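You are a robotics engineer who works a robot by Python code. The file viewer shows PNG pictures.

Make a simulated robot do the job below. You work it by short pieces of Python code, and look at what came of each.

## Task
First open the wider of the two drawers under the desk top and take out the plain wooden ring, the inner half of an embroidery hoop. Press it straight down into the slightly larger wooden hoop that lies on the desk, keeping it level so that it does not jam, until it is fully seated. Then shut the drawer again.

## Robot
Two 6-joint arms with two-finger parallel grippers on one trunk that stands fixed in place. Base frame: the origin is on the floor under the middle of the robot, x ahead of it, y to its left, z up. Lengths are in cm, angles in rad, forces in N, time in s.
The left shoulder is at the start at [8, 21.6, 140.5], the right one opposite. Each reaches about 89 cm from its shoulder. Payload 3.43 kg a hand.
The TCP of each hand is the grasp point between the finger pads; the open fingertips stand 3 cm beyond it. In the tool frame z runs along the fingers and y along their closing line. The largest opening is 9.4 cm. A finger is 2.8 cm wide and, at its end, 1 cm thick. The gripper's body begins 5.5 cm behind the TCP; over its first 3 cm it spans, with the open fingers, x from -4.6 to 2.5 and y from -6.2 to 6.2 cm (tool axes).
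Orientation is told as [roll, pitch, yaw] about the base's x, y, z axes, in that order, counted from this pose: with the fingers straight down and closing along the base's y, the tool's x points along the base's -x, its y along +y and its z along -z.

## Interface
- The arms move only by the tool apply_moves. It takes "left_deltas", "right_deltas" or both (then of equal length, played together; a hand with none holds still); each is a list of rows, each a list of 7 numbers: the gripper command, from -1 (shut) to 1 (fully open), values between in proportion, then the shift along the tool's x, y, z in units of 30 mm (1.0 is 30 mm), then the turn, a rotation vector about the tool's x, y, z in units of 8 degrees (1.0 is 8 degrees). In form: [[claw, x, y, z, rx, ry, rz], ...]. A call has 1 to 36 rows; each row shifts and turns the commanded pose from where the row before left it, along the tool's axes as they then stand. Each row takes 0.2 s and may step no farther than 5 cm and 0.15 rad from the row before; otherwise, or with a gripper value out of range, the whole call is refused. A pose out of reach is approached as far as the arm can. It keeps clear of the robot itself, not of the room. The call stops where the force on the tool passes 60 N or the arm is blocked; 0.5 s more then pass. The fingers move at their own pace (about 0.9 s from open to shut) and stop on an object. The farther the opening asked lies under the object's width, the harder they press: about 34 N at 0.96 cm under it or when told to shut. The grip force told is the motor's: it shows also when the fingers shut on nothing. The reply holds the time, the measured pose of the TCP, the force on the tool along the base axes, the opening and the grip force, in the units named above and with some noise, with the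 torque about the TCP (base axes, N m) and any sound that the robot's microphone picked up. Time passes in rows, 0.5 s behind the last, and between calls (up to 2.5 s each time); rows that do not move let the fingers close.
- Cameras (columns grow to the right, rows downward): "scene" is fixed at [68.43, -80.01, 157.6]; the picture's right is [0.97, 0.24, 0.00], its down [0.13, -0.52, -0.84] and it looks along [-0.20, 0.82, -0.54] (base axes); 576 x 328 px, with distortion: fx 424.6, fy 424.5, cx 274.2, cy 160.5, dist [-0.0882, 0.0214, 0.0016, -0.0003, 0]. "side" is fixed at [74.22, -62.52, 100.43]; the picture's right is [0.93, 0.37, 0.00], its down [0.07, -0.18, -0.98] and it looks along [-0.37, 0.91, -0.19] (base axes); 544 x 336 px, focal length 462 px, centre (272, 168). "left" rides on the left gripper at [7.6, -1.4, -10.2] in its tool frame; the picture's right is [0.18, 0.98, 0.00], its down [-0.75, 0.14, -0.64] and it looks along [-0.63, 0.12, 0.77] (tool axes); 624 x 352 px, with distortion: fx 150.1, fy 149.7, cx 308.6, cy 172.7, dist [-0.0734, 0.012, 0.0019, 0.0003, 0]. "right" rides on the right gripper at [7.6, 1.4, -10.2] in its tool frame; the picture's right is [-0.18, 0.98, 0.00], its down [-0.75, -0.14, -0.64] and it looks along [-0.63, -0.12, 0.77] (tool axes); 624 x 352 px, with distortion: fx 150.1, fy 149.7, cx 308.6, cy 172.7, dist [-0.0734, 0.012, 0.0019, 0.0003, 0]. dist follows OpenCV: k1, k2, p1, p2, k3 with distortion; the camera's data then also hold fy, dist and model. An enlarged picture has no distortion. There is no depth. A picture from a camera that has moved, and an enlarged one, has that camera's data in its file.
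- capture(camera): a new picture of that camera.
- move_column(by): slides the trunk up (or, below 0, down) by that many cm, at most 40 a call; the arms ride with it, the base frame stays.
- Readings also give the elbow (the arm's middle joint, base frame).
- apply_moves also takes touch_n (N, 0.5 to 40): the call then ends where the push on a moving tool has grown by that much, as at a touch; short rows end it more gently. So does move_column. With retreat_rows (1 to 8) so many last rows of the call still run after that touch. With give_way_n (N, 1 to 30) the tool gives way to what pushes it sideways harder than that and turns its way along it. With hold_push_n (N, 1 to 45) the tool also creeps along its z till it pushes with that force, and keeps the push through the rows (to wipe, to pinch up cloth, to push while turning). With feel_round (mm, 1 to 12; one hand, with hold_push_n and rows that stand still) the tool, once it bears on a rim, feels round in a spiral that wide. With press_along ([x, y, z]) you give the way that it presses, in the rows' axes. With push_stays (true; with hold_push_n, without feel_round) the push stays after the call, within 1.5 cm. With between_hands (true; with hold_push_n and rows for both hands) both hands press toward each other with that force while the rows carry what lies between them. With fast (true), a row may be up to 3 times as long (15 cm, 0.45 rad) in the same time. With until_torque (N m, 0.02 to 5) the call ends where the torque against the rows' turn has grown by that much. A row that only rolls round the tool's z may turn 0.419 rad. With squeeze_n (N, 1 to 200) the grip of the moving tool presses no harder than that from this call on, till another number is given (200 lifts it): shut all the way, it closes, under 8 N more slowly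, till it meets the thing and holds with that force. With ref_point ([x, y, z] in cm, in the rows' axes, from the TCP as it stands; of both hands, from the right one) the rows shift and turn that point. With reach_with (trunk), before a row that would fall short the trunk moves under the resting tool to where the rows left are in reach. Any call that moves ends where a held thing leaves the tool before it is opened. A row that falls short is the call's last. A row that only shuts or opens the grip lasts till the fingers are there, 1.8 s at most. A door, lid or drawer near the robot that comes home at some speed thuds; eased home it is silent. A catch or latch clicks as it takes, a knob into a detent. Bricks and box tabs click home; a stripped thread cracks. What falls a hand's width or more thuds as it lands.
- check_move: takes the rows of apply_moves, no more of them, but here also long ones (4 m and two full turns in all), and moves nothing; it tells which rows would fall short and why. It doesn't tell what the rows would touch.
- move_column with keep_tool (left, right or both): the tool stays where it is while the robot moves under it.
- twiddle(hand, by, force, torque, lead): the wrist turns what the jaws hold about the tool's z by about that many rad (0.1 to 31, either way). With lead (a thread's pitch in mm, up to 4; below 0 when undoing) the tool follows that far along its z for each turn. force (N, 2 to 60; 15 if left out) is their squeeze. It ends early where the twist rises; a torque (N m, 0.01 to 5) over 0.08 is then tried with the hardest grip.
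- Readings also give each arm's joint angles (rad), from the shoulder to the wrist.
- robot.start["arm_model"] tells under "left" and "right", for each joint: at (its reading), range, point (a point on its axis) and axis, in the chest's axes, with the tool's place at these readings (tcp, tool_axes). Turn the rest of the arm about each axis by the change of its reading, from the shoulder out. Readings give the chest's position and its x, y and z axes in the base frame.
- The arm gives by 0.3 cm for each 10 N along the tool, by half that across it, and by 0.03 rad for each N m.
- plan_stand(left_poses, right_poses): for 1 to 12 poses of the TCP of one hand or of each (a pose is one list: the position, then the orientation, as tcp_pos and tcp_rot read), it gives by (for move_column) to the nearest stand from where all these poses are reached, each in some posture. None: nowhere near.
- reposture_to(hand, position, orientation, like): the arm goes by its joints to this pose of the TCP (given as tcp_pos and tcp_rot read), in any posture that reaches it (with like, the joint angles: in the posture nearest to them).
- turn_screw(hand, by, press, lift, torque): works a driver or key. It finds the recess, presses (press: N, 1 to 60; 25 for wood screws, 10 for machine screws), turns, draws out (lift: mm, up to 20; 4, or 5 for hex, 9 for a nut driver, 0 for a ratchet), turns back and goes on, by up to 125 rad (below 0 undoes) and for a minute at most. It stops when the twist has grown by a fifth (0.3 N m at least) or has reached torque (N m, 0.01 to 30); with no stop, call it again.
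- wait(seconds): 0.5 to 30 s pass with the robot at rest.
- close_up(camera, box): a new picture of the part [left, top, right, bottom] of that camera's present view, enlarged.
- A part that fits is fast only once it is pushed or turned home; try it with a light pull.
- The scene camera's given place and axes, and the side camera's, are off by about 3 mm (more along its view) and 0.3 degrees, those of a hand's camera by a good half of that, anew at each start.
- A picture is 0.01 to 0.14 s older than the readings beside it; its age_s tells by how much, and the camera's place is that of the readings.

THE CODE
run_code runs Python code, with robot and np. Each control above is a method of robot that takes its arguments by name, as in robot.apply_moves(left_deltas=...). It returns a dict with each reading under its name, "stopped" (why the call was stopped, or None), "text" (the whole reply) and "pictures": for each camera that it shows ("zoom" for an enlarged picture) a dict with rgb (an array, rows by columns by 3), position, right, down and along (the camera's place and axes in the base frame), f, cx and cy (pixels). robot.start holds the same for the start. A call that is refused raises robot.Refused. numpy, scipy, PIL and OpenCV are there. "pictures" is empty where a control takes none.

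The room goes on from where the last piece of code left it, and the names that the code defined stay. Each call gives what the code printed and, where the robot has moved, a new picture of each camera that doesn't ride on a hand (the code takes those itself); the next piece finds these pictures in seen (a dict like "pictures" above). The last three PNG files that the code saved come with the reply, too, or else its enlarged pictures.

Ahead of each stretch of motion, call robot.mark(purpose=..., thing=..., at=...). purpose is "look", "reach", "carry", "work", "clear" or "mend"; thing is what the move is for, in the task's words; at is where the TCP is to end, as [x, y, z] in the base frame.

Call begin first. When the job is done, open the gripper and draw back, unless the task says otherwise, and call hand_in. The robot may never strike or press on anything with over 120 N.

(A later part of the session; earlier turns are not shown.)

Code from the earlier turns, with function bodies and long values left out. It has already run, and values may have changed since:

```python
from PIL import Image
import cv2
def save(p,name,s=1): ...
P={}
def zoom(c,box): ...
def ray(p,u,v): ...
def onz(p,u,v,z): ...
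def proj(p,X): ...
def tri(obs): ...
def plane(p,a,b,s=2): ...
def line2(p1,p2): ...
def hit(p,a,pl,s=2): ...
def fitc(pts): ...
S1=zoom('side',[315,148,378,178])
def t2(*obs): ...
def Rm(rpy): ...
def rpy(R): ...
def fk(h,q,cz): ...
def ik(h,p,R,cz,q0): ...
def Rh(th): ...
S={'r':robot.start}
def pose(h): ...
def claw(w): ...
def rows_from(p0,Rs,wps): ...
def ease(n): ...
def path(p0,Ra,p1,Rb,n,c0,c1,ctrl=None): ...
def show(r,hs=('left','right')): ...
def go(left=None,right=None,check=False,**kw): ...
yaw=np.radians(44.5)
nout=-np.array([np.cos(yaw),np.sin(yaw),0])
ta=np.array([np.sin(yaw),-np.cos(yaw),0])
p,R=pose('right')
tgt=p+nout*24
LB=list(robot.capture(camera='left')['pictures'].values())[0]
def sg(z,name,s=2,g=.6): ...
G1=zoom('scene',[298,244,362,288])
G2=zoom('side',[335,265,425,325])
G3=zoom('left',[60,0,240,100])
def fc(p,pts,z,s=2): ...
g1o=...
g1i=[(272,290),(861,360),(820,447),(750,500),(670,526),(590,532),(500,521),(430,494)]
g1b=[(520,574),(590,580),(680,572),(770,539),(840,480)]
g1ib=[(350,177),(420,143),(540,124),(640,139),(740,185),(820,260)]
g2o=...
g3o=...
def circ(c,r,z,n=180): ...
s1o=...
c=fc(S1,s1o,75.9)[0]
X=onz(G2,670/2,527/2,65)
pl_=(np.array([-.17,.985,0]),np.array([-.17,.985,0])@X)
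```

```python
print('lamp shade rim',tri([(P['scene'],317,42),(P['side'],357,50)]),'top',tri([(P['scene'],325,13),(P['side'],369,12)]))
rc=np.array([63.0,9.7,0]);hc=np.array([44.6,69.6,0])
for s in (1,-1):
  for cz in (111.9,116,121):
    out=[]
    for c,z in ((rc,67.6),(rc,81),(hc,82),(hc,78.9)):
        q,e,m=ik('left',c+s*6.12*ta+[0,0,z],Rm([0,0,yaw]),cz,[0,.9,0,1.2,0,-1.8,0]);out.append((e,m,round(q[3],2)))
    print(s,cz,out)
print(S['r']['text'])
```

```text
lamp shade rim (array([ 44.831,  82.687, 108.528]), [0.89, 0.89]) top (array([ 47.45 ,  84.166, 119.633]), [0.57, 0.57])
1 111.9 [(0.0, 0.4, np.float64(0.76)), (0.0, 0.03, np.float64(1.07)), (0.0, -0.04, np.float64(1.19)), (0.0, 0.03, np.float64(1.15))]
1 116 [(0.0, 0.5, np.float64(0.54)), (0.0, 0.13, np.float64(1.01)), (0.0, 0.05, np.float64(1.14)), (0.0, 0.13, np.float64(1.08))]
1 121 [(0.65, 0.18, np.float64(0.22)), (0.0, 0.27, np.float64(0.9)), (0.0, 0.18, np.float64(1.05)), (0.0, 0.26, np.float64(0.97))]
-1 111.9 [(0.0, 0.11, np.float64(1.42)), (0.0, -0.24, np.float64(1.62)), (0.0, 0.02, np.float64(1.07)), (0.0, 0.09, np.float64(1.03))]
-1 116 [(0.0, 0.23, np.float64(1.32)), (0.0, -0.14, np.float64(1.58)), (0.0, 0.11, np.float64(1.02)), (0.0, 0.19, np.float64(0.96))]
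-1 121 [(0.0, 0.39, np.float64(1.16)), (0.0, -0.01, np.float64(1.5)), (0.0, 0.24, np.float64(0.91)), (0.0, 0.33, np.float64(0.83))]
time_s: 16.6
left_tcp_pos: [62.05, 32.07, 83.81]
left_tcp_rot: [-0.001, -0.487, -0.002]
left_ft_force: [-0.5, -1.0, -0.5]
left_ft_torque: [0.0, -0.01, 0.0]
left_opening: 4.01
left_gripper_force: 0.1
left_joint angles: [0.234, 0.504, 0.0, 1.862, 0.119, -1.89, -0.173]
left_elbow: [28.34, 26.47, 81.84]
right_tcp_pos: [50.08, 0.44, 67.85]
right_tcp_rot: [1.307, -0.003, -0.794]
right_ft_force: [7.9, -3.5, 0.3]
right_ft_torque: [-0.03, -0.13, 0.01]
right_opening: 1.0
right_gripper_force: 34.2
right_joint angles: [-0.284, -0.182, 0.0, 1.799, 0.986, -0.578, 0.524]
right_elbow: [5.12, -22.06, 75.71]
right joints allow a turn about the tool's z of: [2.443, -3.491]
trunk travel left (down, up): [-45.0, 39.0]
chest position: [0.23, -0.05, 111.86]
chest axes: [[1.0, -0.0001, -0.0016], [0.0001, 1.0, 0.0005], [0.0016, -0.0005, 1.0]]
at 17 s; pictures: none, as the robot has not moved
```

```python
RL=Rm([0,0,yaw]);g=rc+6.12*ta
p,R=pose('left');tgt=g+[0,0,70.5]
wl=path(p,R,tgt,RL,18,claw(4),claw(2.6),ctrl=[[62.5,19,84],[g[0]-.3,g[1]+.3,85]])
for w in wl: print(w[0],round((83.8-w[0][0]-w[0][1])*.707,1))
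pr,Rr=pose('right');wr=[(pr,Rr,claw(3.0))]*len(wl)
go(wl,wr,check=True)
```

```text
[62.083 31.253 83.823] -6.7
[62.18  29.619 83.851] -5.7
[62.392 27.181 83.887] -4.1
[62.675 24.775 83.895] -2.6
[63.016 22.421 83.85 ] -1.2
[63.404 20.138 83.728] 0.2
[63.826 17.946 83.505] 1.4
[64.271 15.865 83.159] 2.6
[64.726 13.914 82.664] 3.6
[65.179 12.112 81.997] 4.6
[65.619 10.48  81.134] 5.4
[66.032  9.036 80.05 ] 6.2
[66.408  7.801 78.724] 6.8
[66.733  6.794 77.129] 7.3
[66.997  6.034 75.243] 7.6
[67.186  5.541 73.041] 7.8
[67.265  5.371 71.386] 7.9
[67.29   5.335 70.5  ] 7.9
every row is in reach
at 17 s; pictures: scene, side
```

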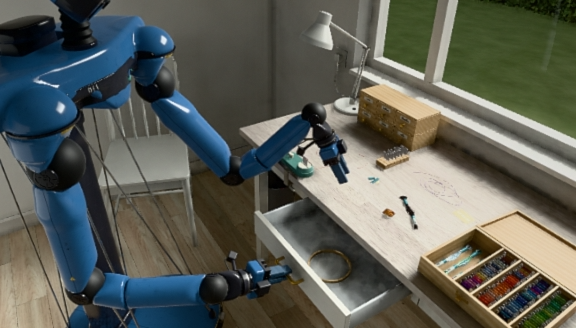

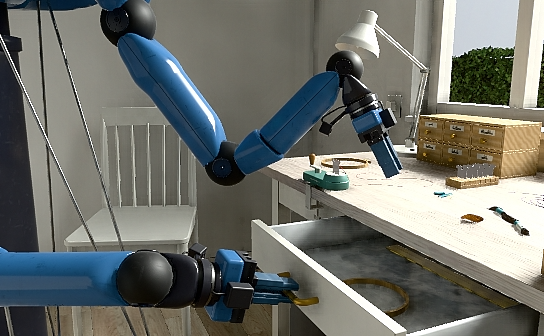

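```python
q=S['r']['left_joint angles'];ms=[]
for w in wl:
    q,e,m=ik('left',w[0],w[1],111.86,q);ms.append(m)
print(ms)
if min(ms)>0.02:
    robot.mark(purpose='reach',thing='plain wooden ring',at=[float(g[0]),float(g[1]),67.6])
    r=go(wl,wr)
    K0=list(robot.capture(camera='left')['pictures'].values())[0];sg(K0,'z0.png',2,.8)
    K1=zoom('left',[260,40,450,200]);sg(K1,'z1.png',2,.8)
    K2=zoom('side',[350,240,440,325]);sg(K2,'z2.png')
```

```text
[0.11, 0.09, 0.07, 0.04, 0.02, 0.01, 0.0, -0.0, 0.0, 0.01, 0.03, 0.05, 0.08, 0.12, 0.17, 0.23, 0.28, 0.31]
at 17 s; pictures: none, as the robot has not moved
```

```python
wl=path(p,R,tgt,RL,18,claw(4),claw(2.6),ctrl=[[65,19,82],[g[0]-.2,g[1]+.2,84]])
q=S['r']['left_joint angles'];ms=[]
for w in wl:
    q,e,m=ik('left',w[0],w[1],111.86,q);ms.append(m)
print(ms,[(round(float(w[0][2]),1),round(float(83.8-w[0][0]-w[0][1])*.707,1)) for w in wl])
if min(ms)>0.02:
    robot.mark(purpose='reach',thing='plain wooden ring',at=[float(g[0]),float(g[1]),67.6])
    r=go(wl,wr)
    K0=list(robot.capture(camera='left')['pictures'].values())[0];sg(K0,'z0.png',2,.8)
    K1=zoom('left',[260,40,450,200]);sg(K1,'z1.png',2,.8)
    K2=zoom('side',[350,240,440,325]);sg(K2,'z2.png')
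```

```text
[0.12, 0.11, 0.1, 0.08, 0.07, 0.06, 0.05, 0.05, 0.05, 0.05, 0.07, 0.09, 0.11, 0.14, 0.19, 0.24, 0.28, 0.31] [(83.7, -6.8), (83.5, -5.9), (83.3, -4.6), (83.1, -3.2), (82.9, -1.9), (82.6, -0.6), (82.4, 0.7), (82.0, 1.9), (81.5, 3.0), (80.9, 4.0), (80.2, 5.0), (79.2, 5.8), (78.0, 6.5), (76.6, 7.1), (74.9, 7.5), (72.9, 7.8), (71.3, 7.9), (70.5, 7.9)]
t 21.4 stopped: None chest [0.0, 0.03, 111.85]
left [67.27, 5.25, 70.71] [-0.006, -0.002, 0.775] F [0.5, -0.7, 0.5] T [0.01, -0.02, 0.02] open 2.71 0.2 q [-0.269, 0.834, 0.0, 0.88, 0.0, -1.709, 1.044]
right [50.06, 0.41, 67.88] [1.304, -0.005, -0.794] F [-0.3, 0.3, -0.2] T [-0.02, 0.03, -0.01] open 2.99 0.0 q [-0.283, -0.18, 0.0, 1.799, 0.983, -0.581, 0.527]
   left joints allow a turn about the tool's z of: [4.014, -1.92]
   right joints allow a turn about the tool's z of: [2.443, -3.491]
at 21 s; pictures: scene, side, z0.png, z1.png, z2.png
```

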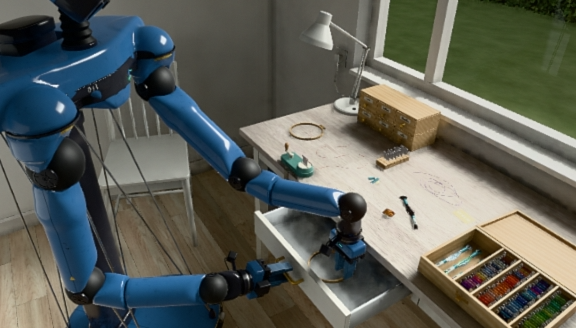

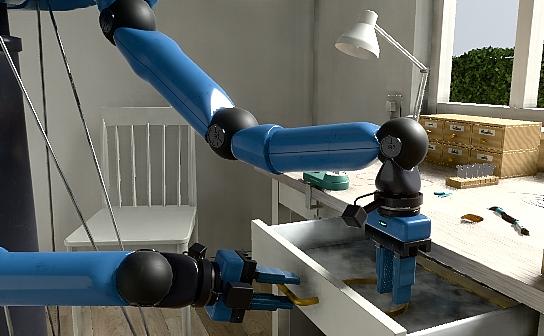

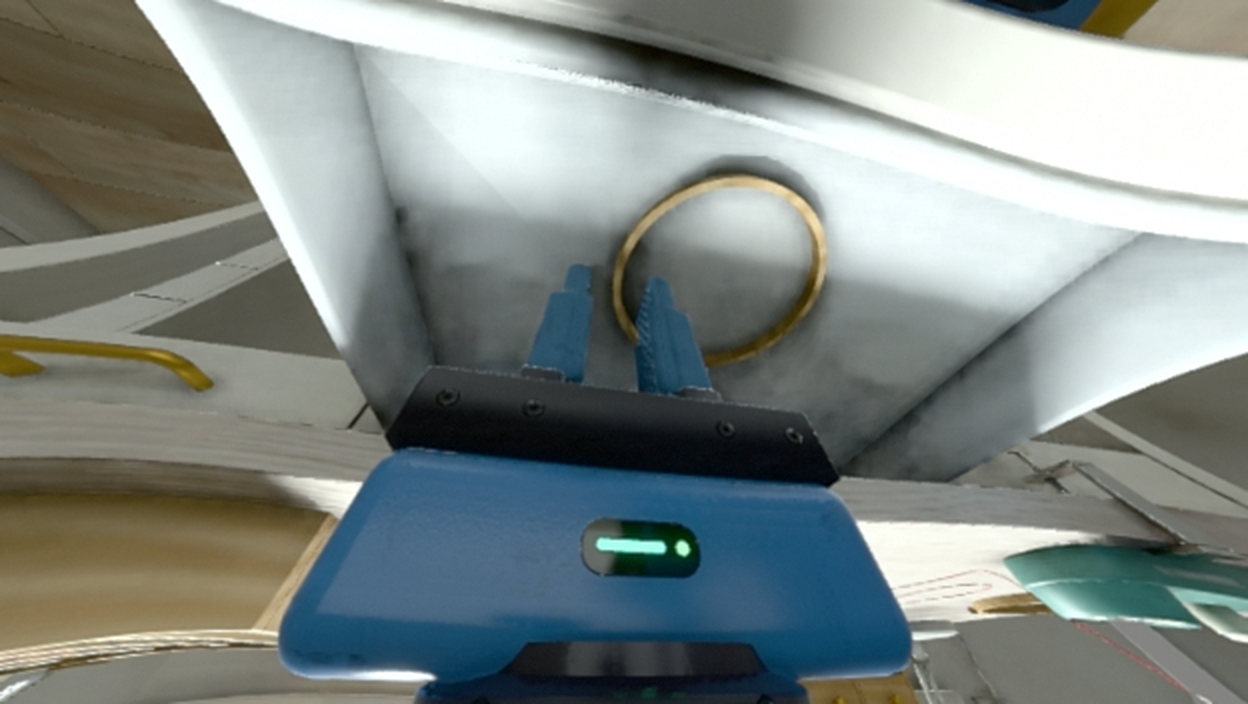

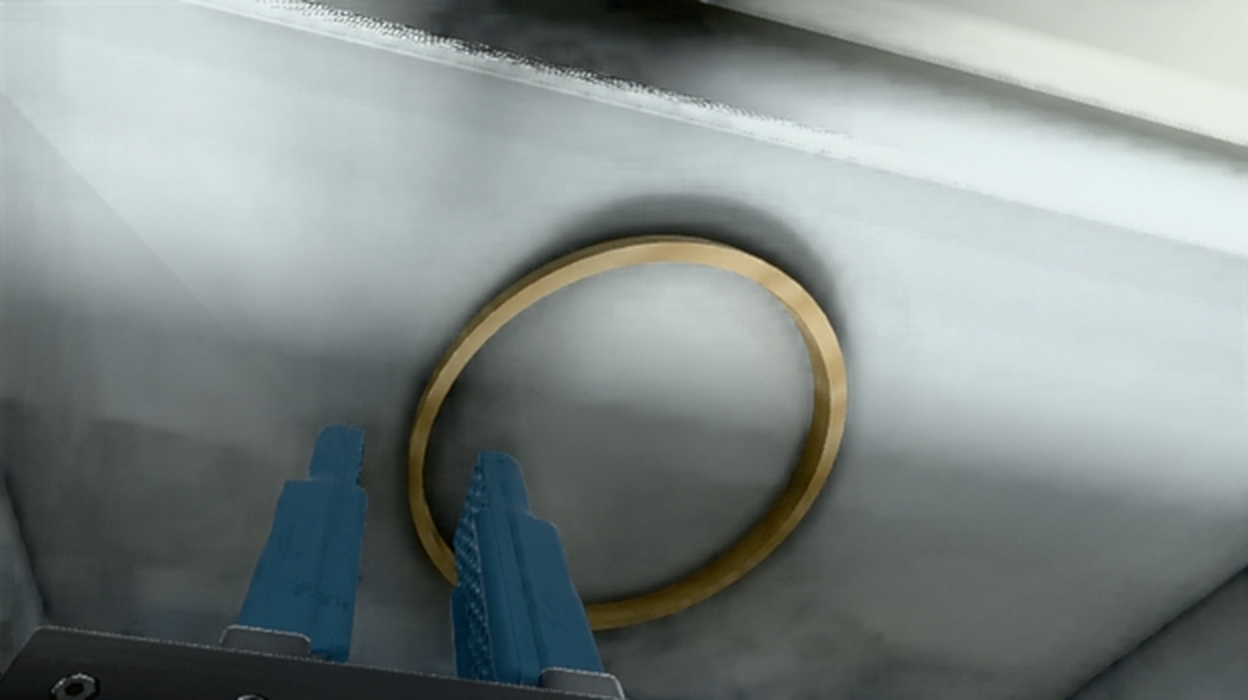

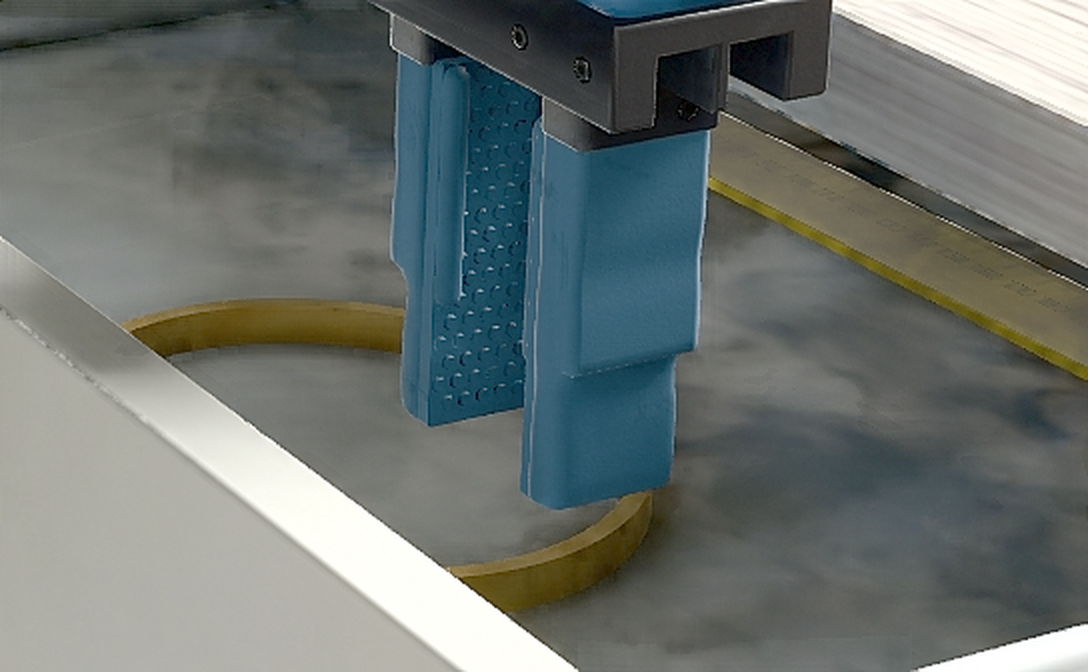

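```python
K3=zoom('left',[295,80,425,190]);K4=zoom('scene',[302,246,362,288]);C3=zoom('scene',[284,119,330,144])
sg(K3,'z0.png',2,.8);sg(K4,'z1.png');sg(C3,'z2.png',2,1)
def tool2w(X,h='left'):
    p,R=pose(h);return p+np.array(X)@R.T
tips=tool2w([[1.4,1.355,3],[1.4,-1.355,3],[-1.4,1.355,3],[1.4,-2.355,3],[-1.4,-2.355,3]])
for z in (K1,K2,K3,K4): print(z['position'],proj(z,tips)*2+.5)
r=robot.capture(camera='left');print(r.keys(),r['text'])
```

```text
[62.66 -1.11 80.83] [[478.349 451.626]
 [367.906 432.406]
 [452.605 543.514]
 [325.853 425.088]
 [316.571 522.566]]
[ 74.22 -62.52 100.43] [[444.73  415.214]
 [530.886 475.388]
 [562.6   390.132]
 [564.254 498.693]
 [686.059 471.116]]
[62.66 -1.11 80.83] [[388.24  390.286]
 [221.92  361.342]
 [349.472 528.662]
 [158.592 350.322]
 [144.613 497.116]]
[ 68.43 -80.01 157.6 ] [[630.507 391.894]
 [722.69  488.846]
 [750.654 333.589]
 [757.5   525.457]
 [879.122 464.434]]
dict_keys(['stopped', 'text', 'taken', 'pictures']) taken
at 21 s; pictures: z0.png, z1.png, z2.png
```

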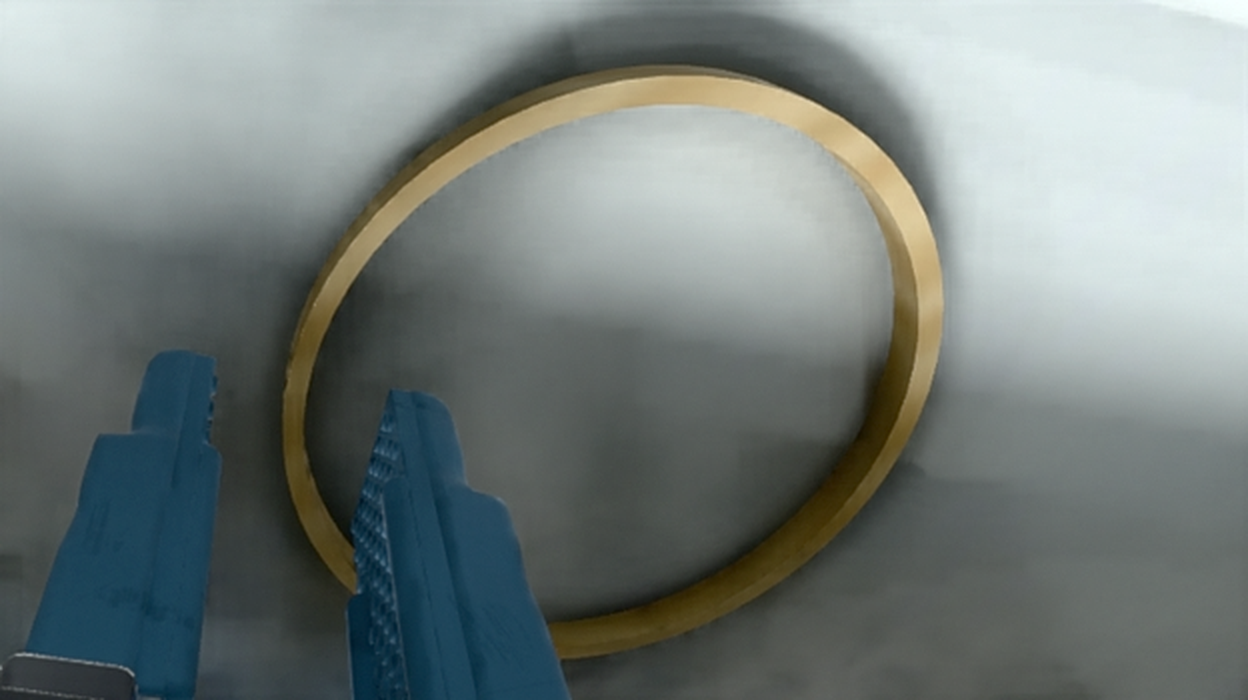

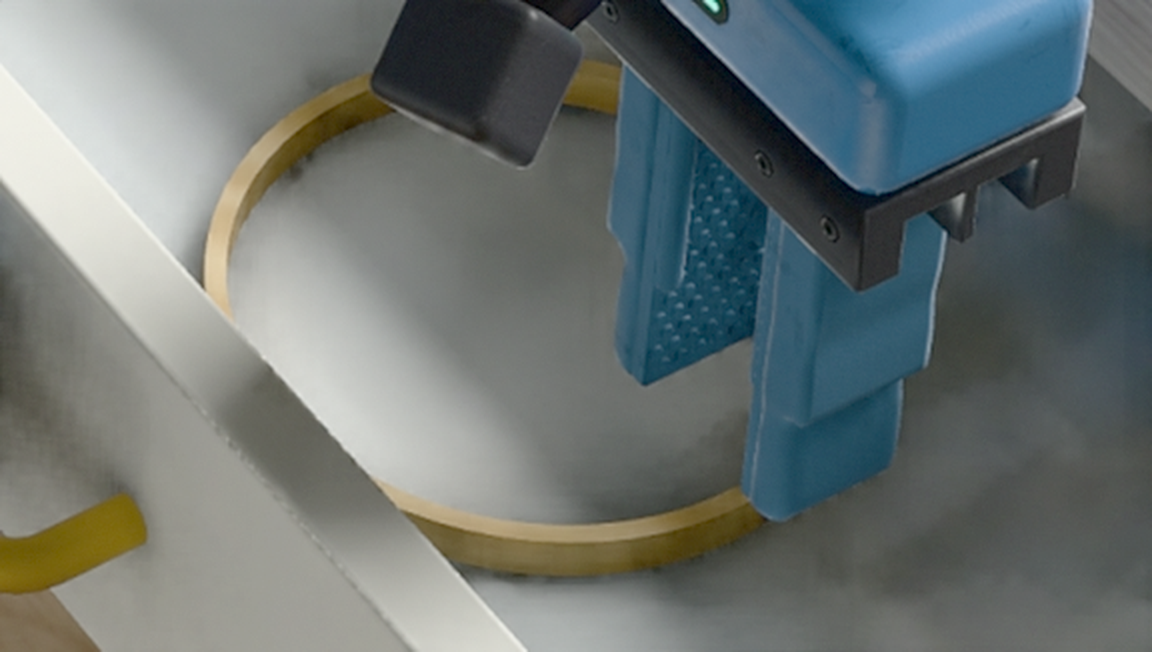

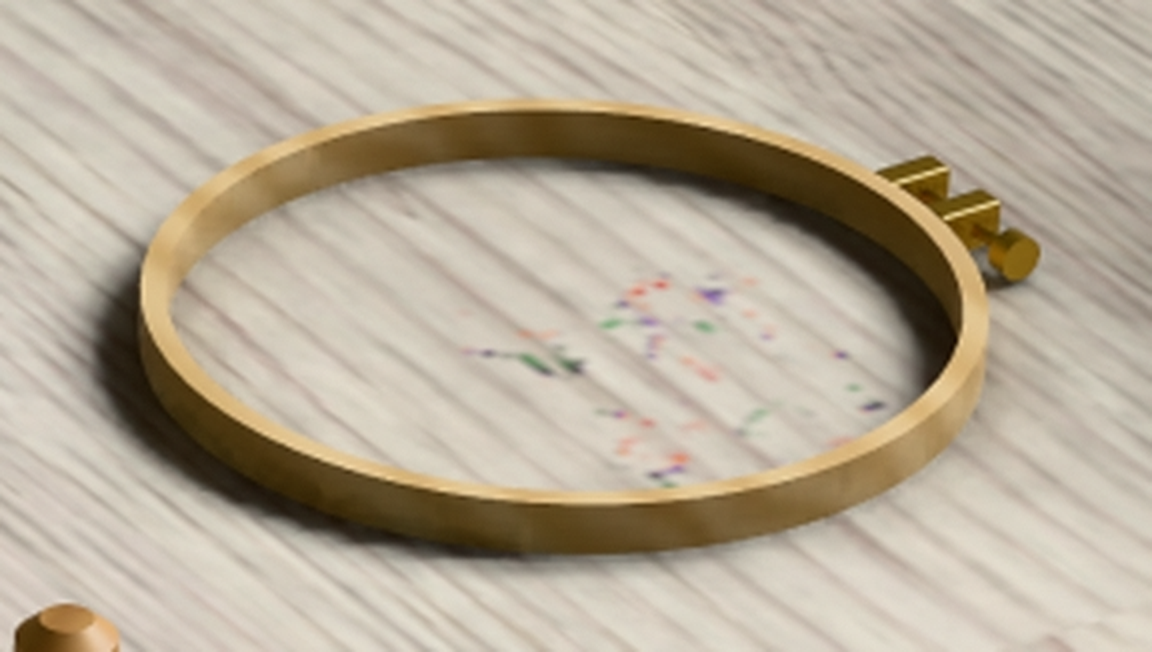

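```python
def shifted(p,ref,du,dv):
    q=dict(p);k=p['f']/ref['f']/2;q['cx']=p['cx']+du*k;q['cy']=p['cy']+dv*k;return q
k3o=[(283,420),(300,335),(345,252),(420,172),(520,112),(620,80),(700,75),(800,96),(880,150),(930,230),(943,310),(925,405),(870,503),(780,582),(680,635),(580,657),(340,582),(298,515)]
k3i=[(304,420),(321,345),(365,266),(435,194),(530,137),(620,109),(700,105),(790,126),(860,175),(905,245),(917,315),(900,405),(850,490),(318,495),(345,538)]
for z in (64.7,64.9,65.1,65.3):
    print(z,'scene',fc(shifted(G1,K4,17,-4.4),g1o,z)[0],'side',fc(shifted(G2,K2,-12.8,12.7),g2o,z)[0],'hand',fc(shifted(K3,K3,-3,-1.3),k3o,z),fc(shifted(K3,K3,-3,-1.3),k3i,z)[0],'hand0',fc(G3,g3o,z)[0])
c3o=[(139,295),(165,228),(240,162),(380,113),(540,98),(700,113),(850,160),(950,230),(989,315),(960,392),(870,458),(750,493),(610,504),(450,493),(300,453),(180,380)]
c3i=[(168,298),(200,365),(310,438),(450,480),(610,491),(745,479),(855,444),(935,385),(961,315),(925,236),(835,171),(695,124),(540,110),(385,125),(255,173)]
for z in (75.9,76.1):print(fc(C3,c3o,z),fc(C3,c3i,z))
```

```text
64.7 scene [62.797 10.114  6.388] side [62.69  10.733  6.472] hand (array([62.914, 10.031,  6.473]), np.float64(0.06444060907399063)) [62.825  9.902  5.925] hand0 [63.166  9.413  6.451]
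64.9 scene [62.809  9.92   6.375] side [62.754 10.323  6.436] hand (array([62.911,  9.892,  6.392]), np.float64(0.06364159342049192)) [62.823  9.765  5.852] hand0 [63.063  9.584  6.399]
65.1 scene [62.821  9.726  6.361] side [62.819  9.913  6.399] hand (array([62.908,  9.754,  6.312]), np.float64(0.06284257782921632)) [62.821  9.629  5.778] hand0 [62.961  9.756  6.346]
65.3 scene [62.833  9.532  6.347] side [62.883  9.503  6.363] hand (array([62.905,  9.616,  6.232]), np.float64(0.06204356220076246)) [62.819  9.492  5.705] hand0 [62.858  9.928  6.294]
(array([45.026, 70.545,  6.915]), np.float64(0.09393264046221894)) (array([45.015, 70.55 ,  6.474]), np.float64(0.09928895873267685))
(array([45.084, 70.177,  6.898]), np.float64(0.09370269523969466)) (array([45.072, 70.182,  6.458]), np.float64(0.0990459012580347))
at 21 s; pictures: none, as the robot has not moved
```

```python
rc=np.array([62.85,9.7,0]);g=rc+6.06*ta+[0,0,67.7]
p,R=pose('left')
r=go(path(p,R,g,RL,5,claw(2.6),claw(1.5)),touch_n=5)
K5=zoom('left',[280,110,345,175]);sg(K5,'z0.png',2,.8)
K6=zoom('side',[372,292,420,326]);sg(K6,'z1.png')
K7=zoom('left',[295,50,445,190]);sg(K7,'z2.png',2,.8)
```

```text
t 23.2 stopped: None chest [0.0, 0.03, 111.85]
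left [67.09, 5.41, 67.53] [0.004, -0.006, 0.775] F [0.3, -0.5, 0.0] T [-0.01, 0.02, -0.02] open 1.51 0.1 q [-0.269, 0.834, 0.0, 0.785, -0.007, -1.621, 1.044]
right [50.05, 0.41, 67.88] [1.304, -0.005, -0.794] F [0.3, 0.0, -0.4] T [0.02, -0.03, -0.02] open 2.99 0.1 q [-0.283, -0.18, 0.0, 1.799, 0.983, -0.581, 0.527]
   left joints allow a turn about the tool's z of: [4.014, -1.92]
at 23 s; pictures: scene, side, z0.png, z1.png, z2.png
```

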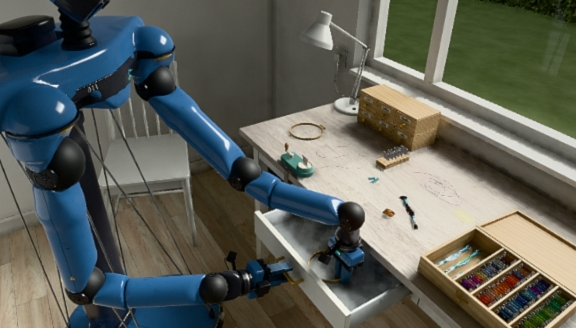

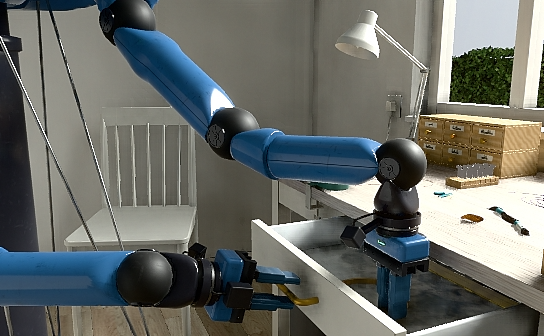

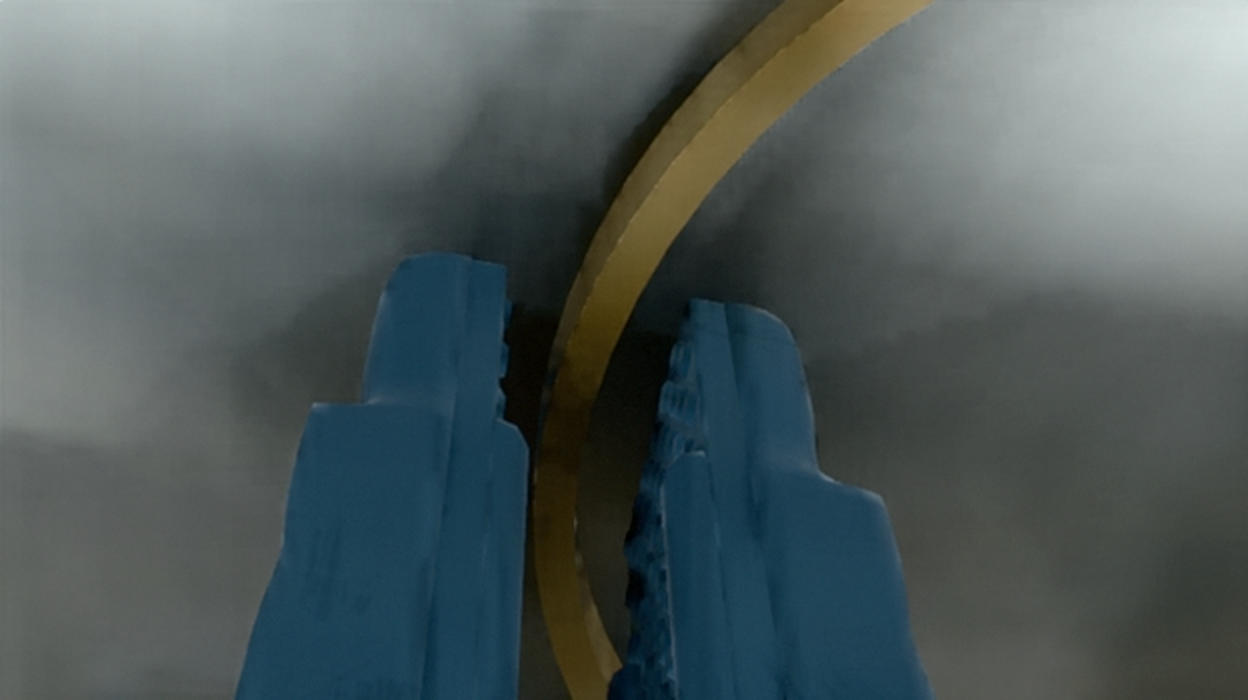

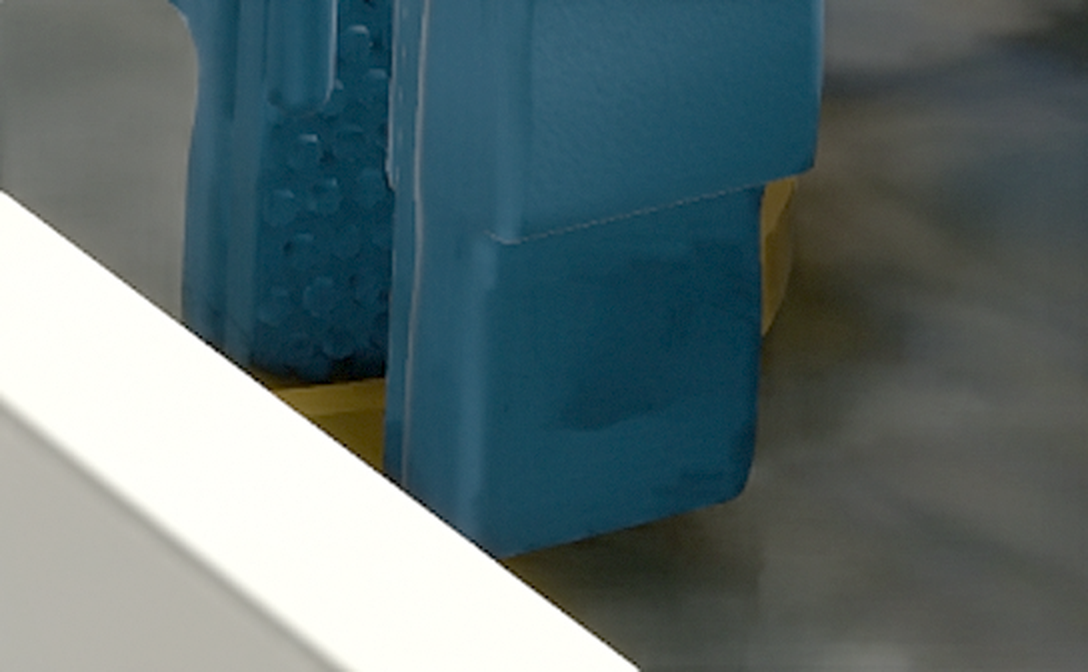

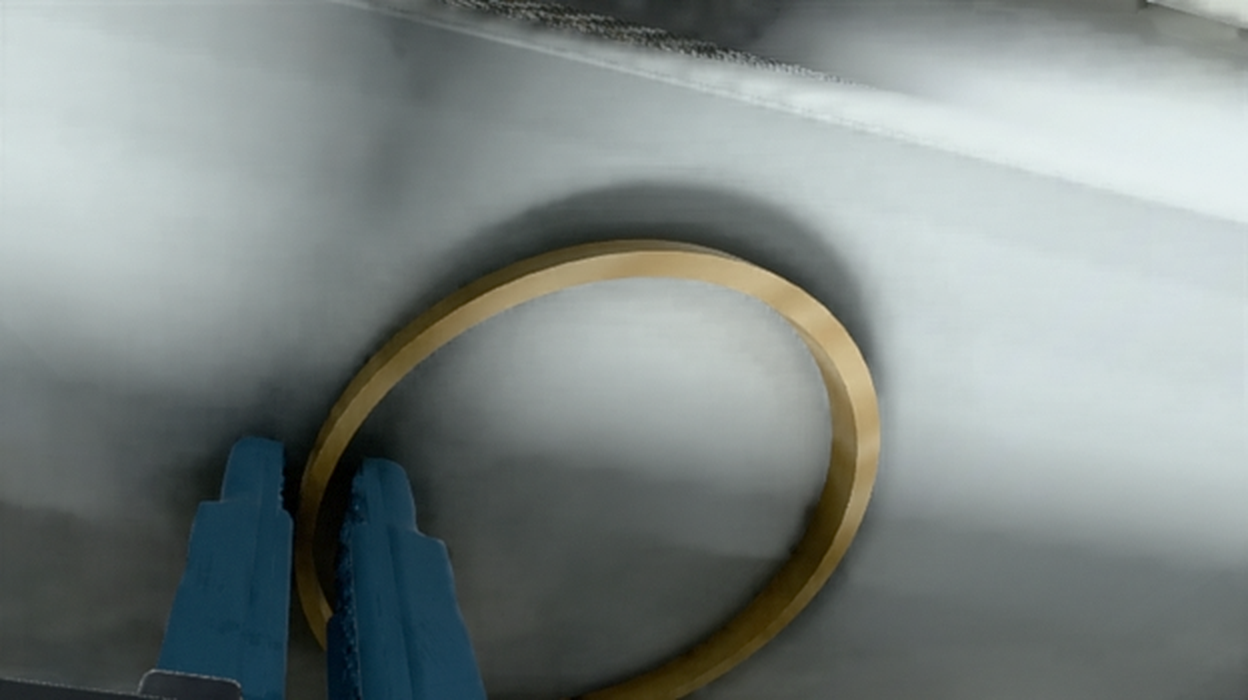

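```python
k7o=[(296,560),(312,480),(355,402),(430,331),(520,281),(600,257),(670,250),(750,265),(820,308),(866,370),(879,440),(860,515),(800,605),(720,675),(325,648),(305,610)]
k7i=[(315,560),(331,490),(372,415),(440,352),(530,303),(600,282),(665,277),(740,290),(800,322),(845,380),(857,440),(838,510)]
for z in (64.7,64.9,65.1,65.3):
    print(z,fc(K7,k7o,z),fc(K7,k7i,z)[0],fc(K3,k3o,z)[0],fc(K3,k3i,z)[0])
def overlay(p,curves,name,g=.6,s=2):
    im=np.array(Image.fromarray((255*(p['rgb']/255.)**g).astype(np.uint8)).resize((p['rgb'].shape[1]*s,p['rgb'].shape[0]*s),Image.LANCZOS))
    for X,col in curves:
        uv=(proj(p,X)+.5)*s-.5
        cv2.polylines(im,[np.round(np.clip(uv,-1e4,1e4)*16).astype(np.int32)],False,col,1,cv2.LINE_AA,4)
    Image.fromarray(im).save(name)
def tiprect(o): return [(tool2w([[1.4,s*o/2,3],[-1.4,s*o/2,3],[-1.4,s*(o/2+1),3],[1.4,s*(o/2+1),3],[1.4,s*o/2,3],[1.4,s*o/2,0]]),(255,0,0)) for s in (1,-1)]
cur=tiprect(1.51)+[(circ(rc,6.37,65.15),(0,255,0)),(circ(rc,5.92,65.15),(0,255,0)),(circ(rc,6.37,64.25),(255,255,0))]
K8=zoom('scene',[326,262,360,288])
overlay(shifted(K6,K2,-12.8,12.7),cur,'z0.png');overlay(shifted(K8,K4,17,-4.4),cur,'z1.png');overlay(shifted(K7,K3,-3,-1.3),cur,'z2.png')
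```

```text
64.7 (array([63.105, 10.124,  6.477]), np.float64(0.08492162010065307)) [63.027 10.062  5.985] [62.951  9.966  6.462] [62.864  9.845  5.92 ]
64.9 (array([63.099,  9.957,  6.379]), np.float64(0.08363978442087205)) [63.023  9.896  5.894] [62.948  9.829  6.382] [62.862  9.709  5.847]
65.1 (array([63.094,  9.79 ,  6.281]), np.float64(0.0823579486784336)) [63.018  9.73   5.804] [62.944  9.691  6.302] [62.859  9.573  5.773]
65.3 (array([63.089,  9.622,  6.183]), np.float64(0.08107611287822536)) [63.014  9.564  5.714] [62.94   9.554  6.222] [62.856  9.437  5.7  ]
at 23 s; pictures: z0.png, z1.png, z2.png
```

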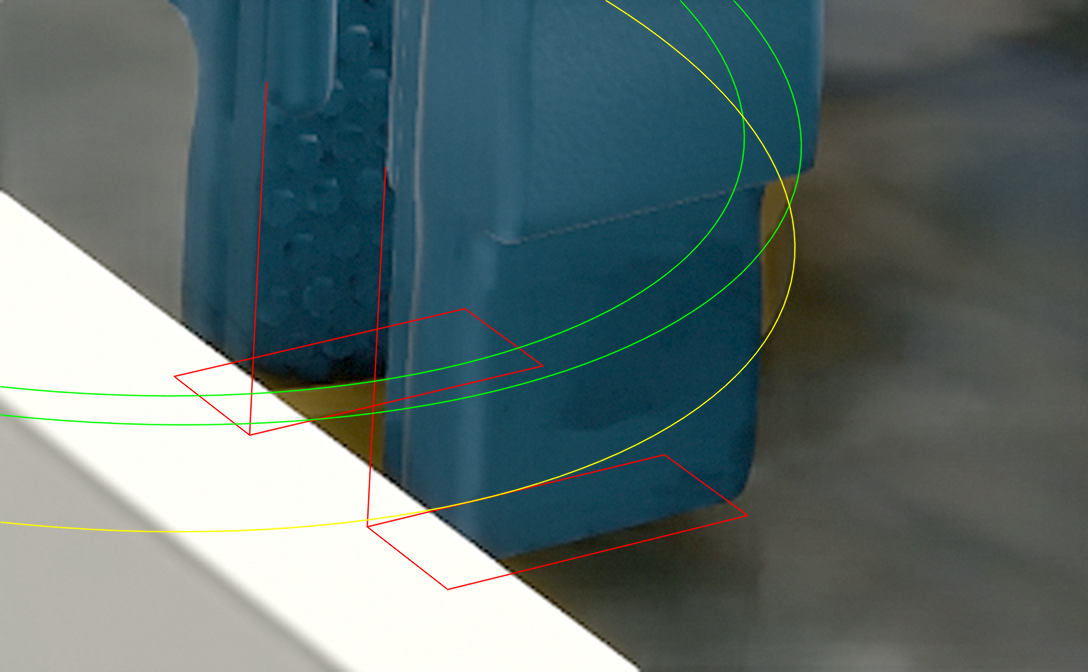

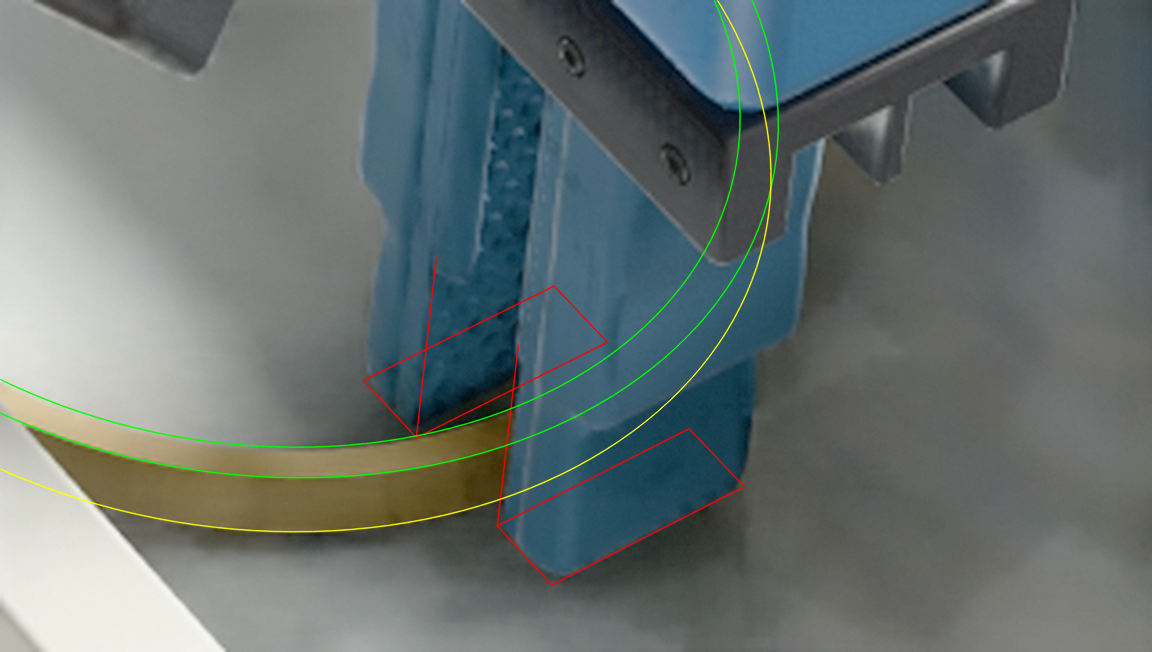

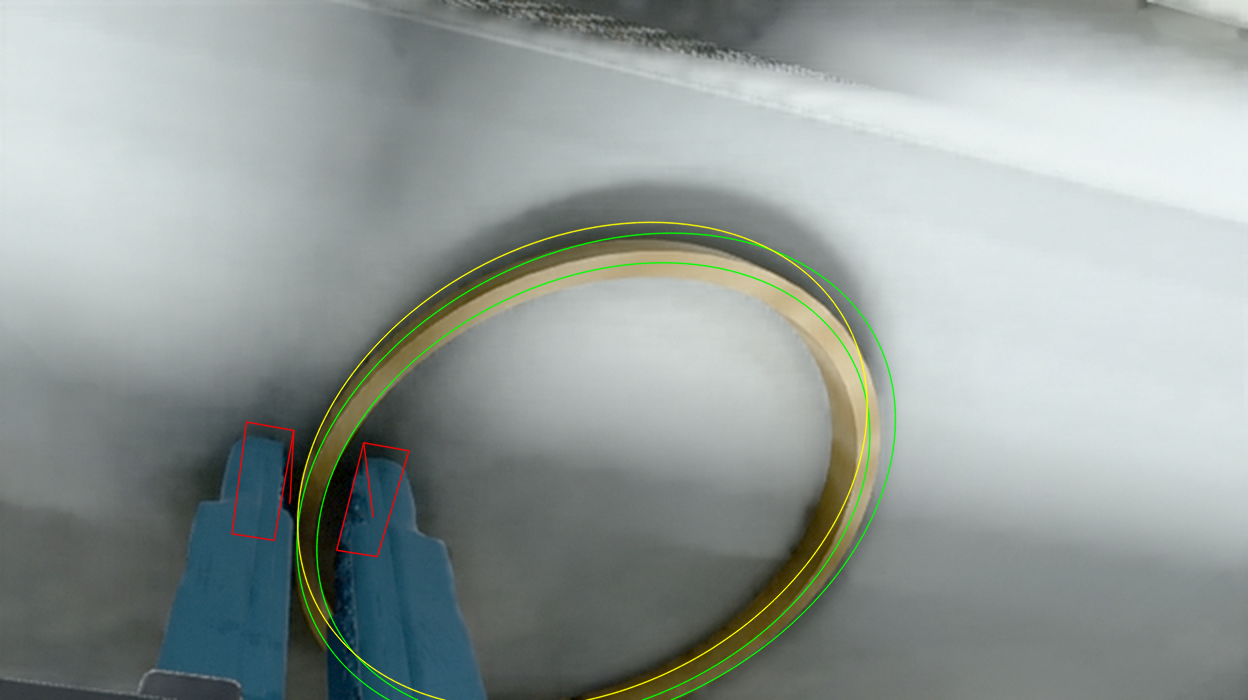

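```python
r=robot.apply_moves(left_deltas=[[-1,0,0,0,0,0,0]],squeeze_n=25);S['r']=r;show(r,['left'])
grasp_r=r
K9=zoom('left',[280,110,345,175]);sg(K9,'z0.png',2,.8)
K10=zoom('scene',[326,262,360,288]);sg(K10,'z1.png')
K11=zoom('left',[295,85,445,205]);sg(K11,'z2.png',2,.8)
```

```text
t 24.6 stopped: None chest [0.0, 0.04, 111.85]
left [66.99, 5.51, 67.61] [0.004, -0.006, 0.775] F [0.9, -0.3, 0.5] T [0.01, 0.01, -0.01] open 0.44 21.4 q [-0.269, 0.833, 0.0, 0.791, -0.007, -1.623, 1.044]
   left joints allow a turn about the tool's z of: [4.014, -1.92]
at 25 s; pictures: scene, side, z0.png, z1.png, z2.png
```

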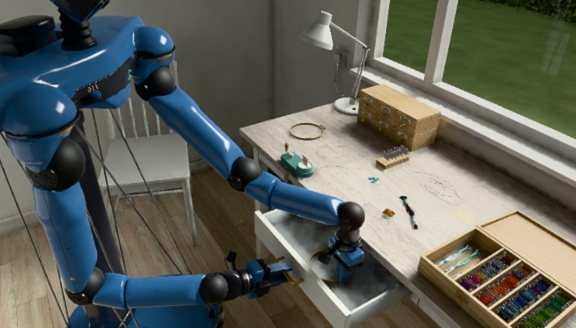

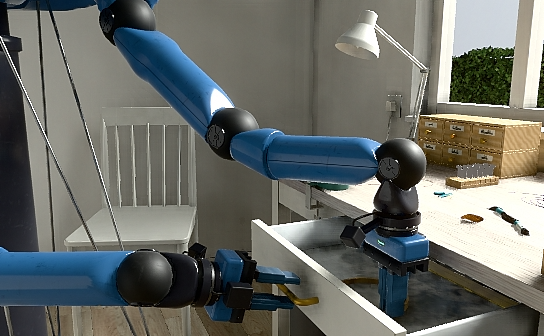

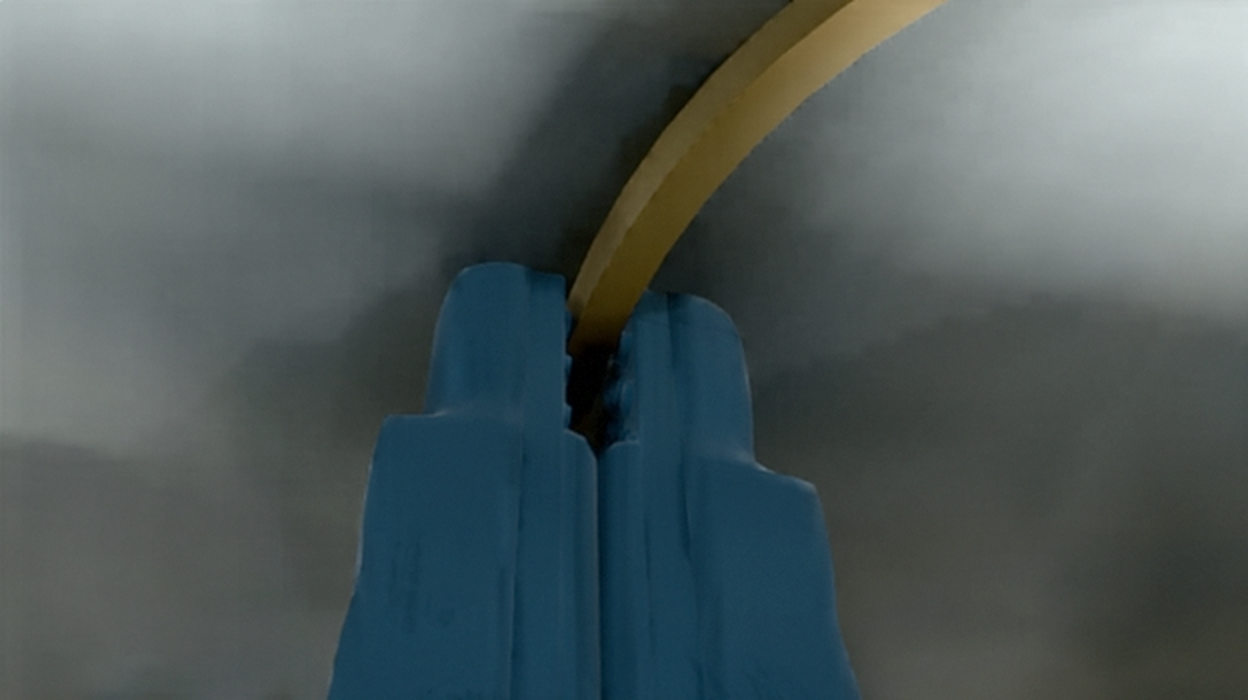

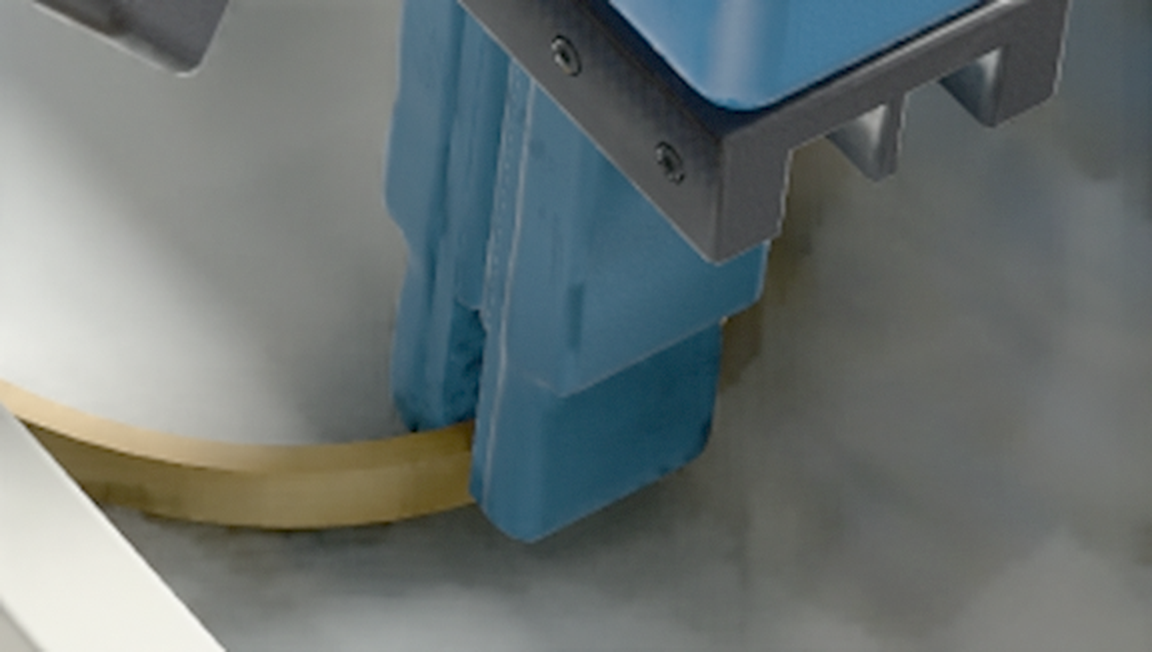

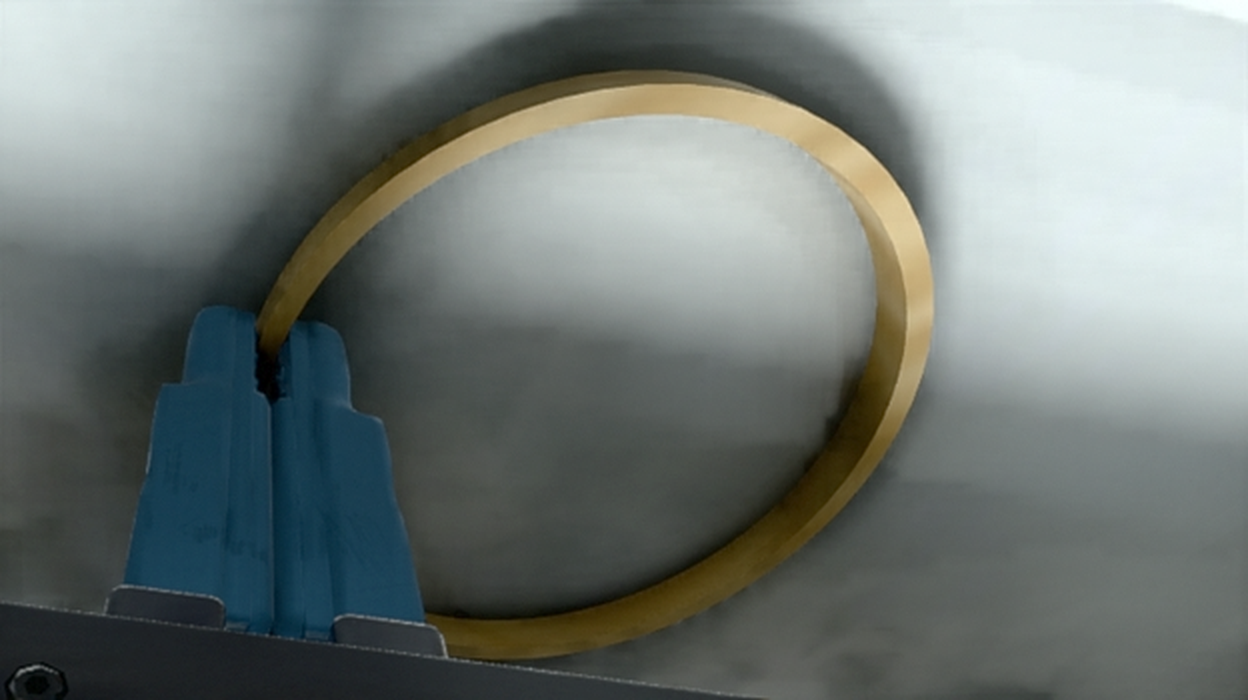

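```python
hc=np.array([44.7,69.9,0]);hg=hc+6.06*ta
robot.mark(purpose='carry',thing='plain wooden ring',at=[float(hg[0]),float(hg[1]),79.0])
r=robot.move_column(by=6.5,keep_tool='right');S['r']=r;show(r)
M1=zoom('left',[295,85,445,205]);sg(M1,'z0.png',2,.8)
M2=zoom('side',[325,230,425,300]);sg(M2,'z1.png')
M3=zoom('side',[372,262,420,296]);sg(M3,'z2.png')
```

```text
t 26.2 stopped: None chest [-0.04, -0.01, 118.36]
left [67.15, 5.4, 74.1] [0.004, -0.006, 0.775] F [0.1, 0.2, -0.3] T [0.01, -0.02, 0.01] open 0.44 20.7 q [-0.269, 0.836, 0.0, 0.782, -0.007, -1.62, 1.044]
right [50.11, 0.41, 67.86] [1.31, 0.001, -0.793] F [0.3, -0.4, 0.2] T [0.02, 0.02, 0.01] open 2.99 0.0 q [-0.281, -0.148, 0.0, 1.56, 1.312, -0.496, 0.155]
at 26 s; pictures: scene, side, z0.png, z1.png, z2.png
```

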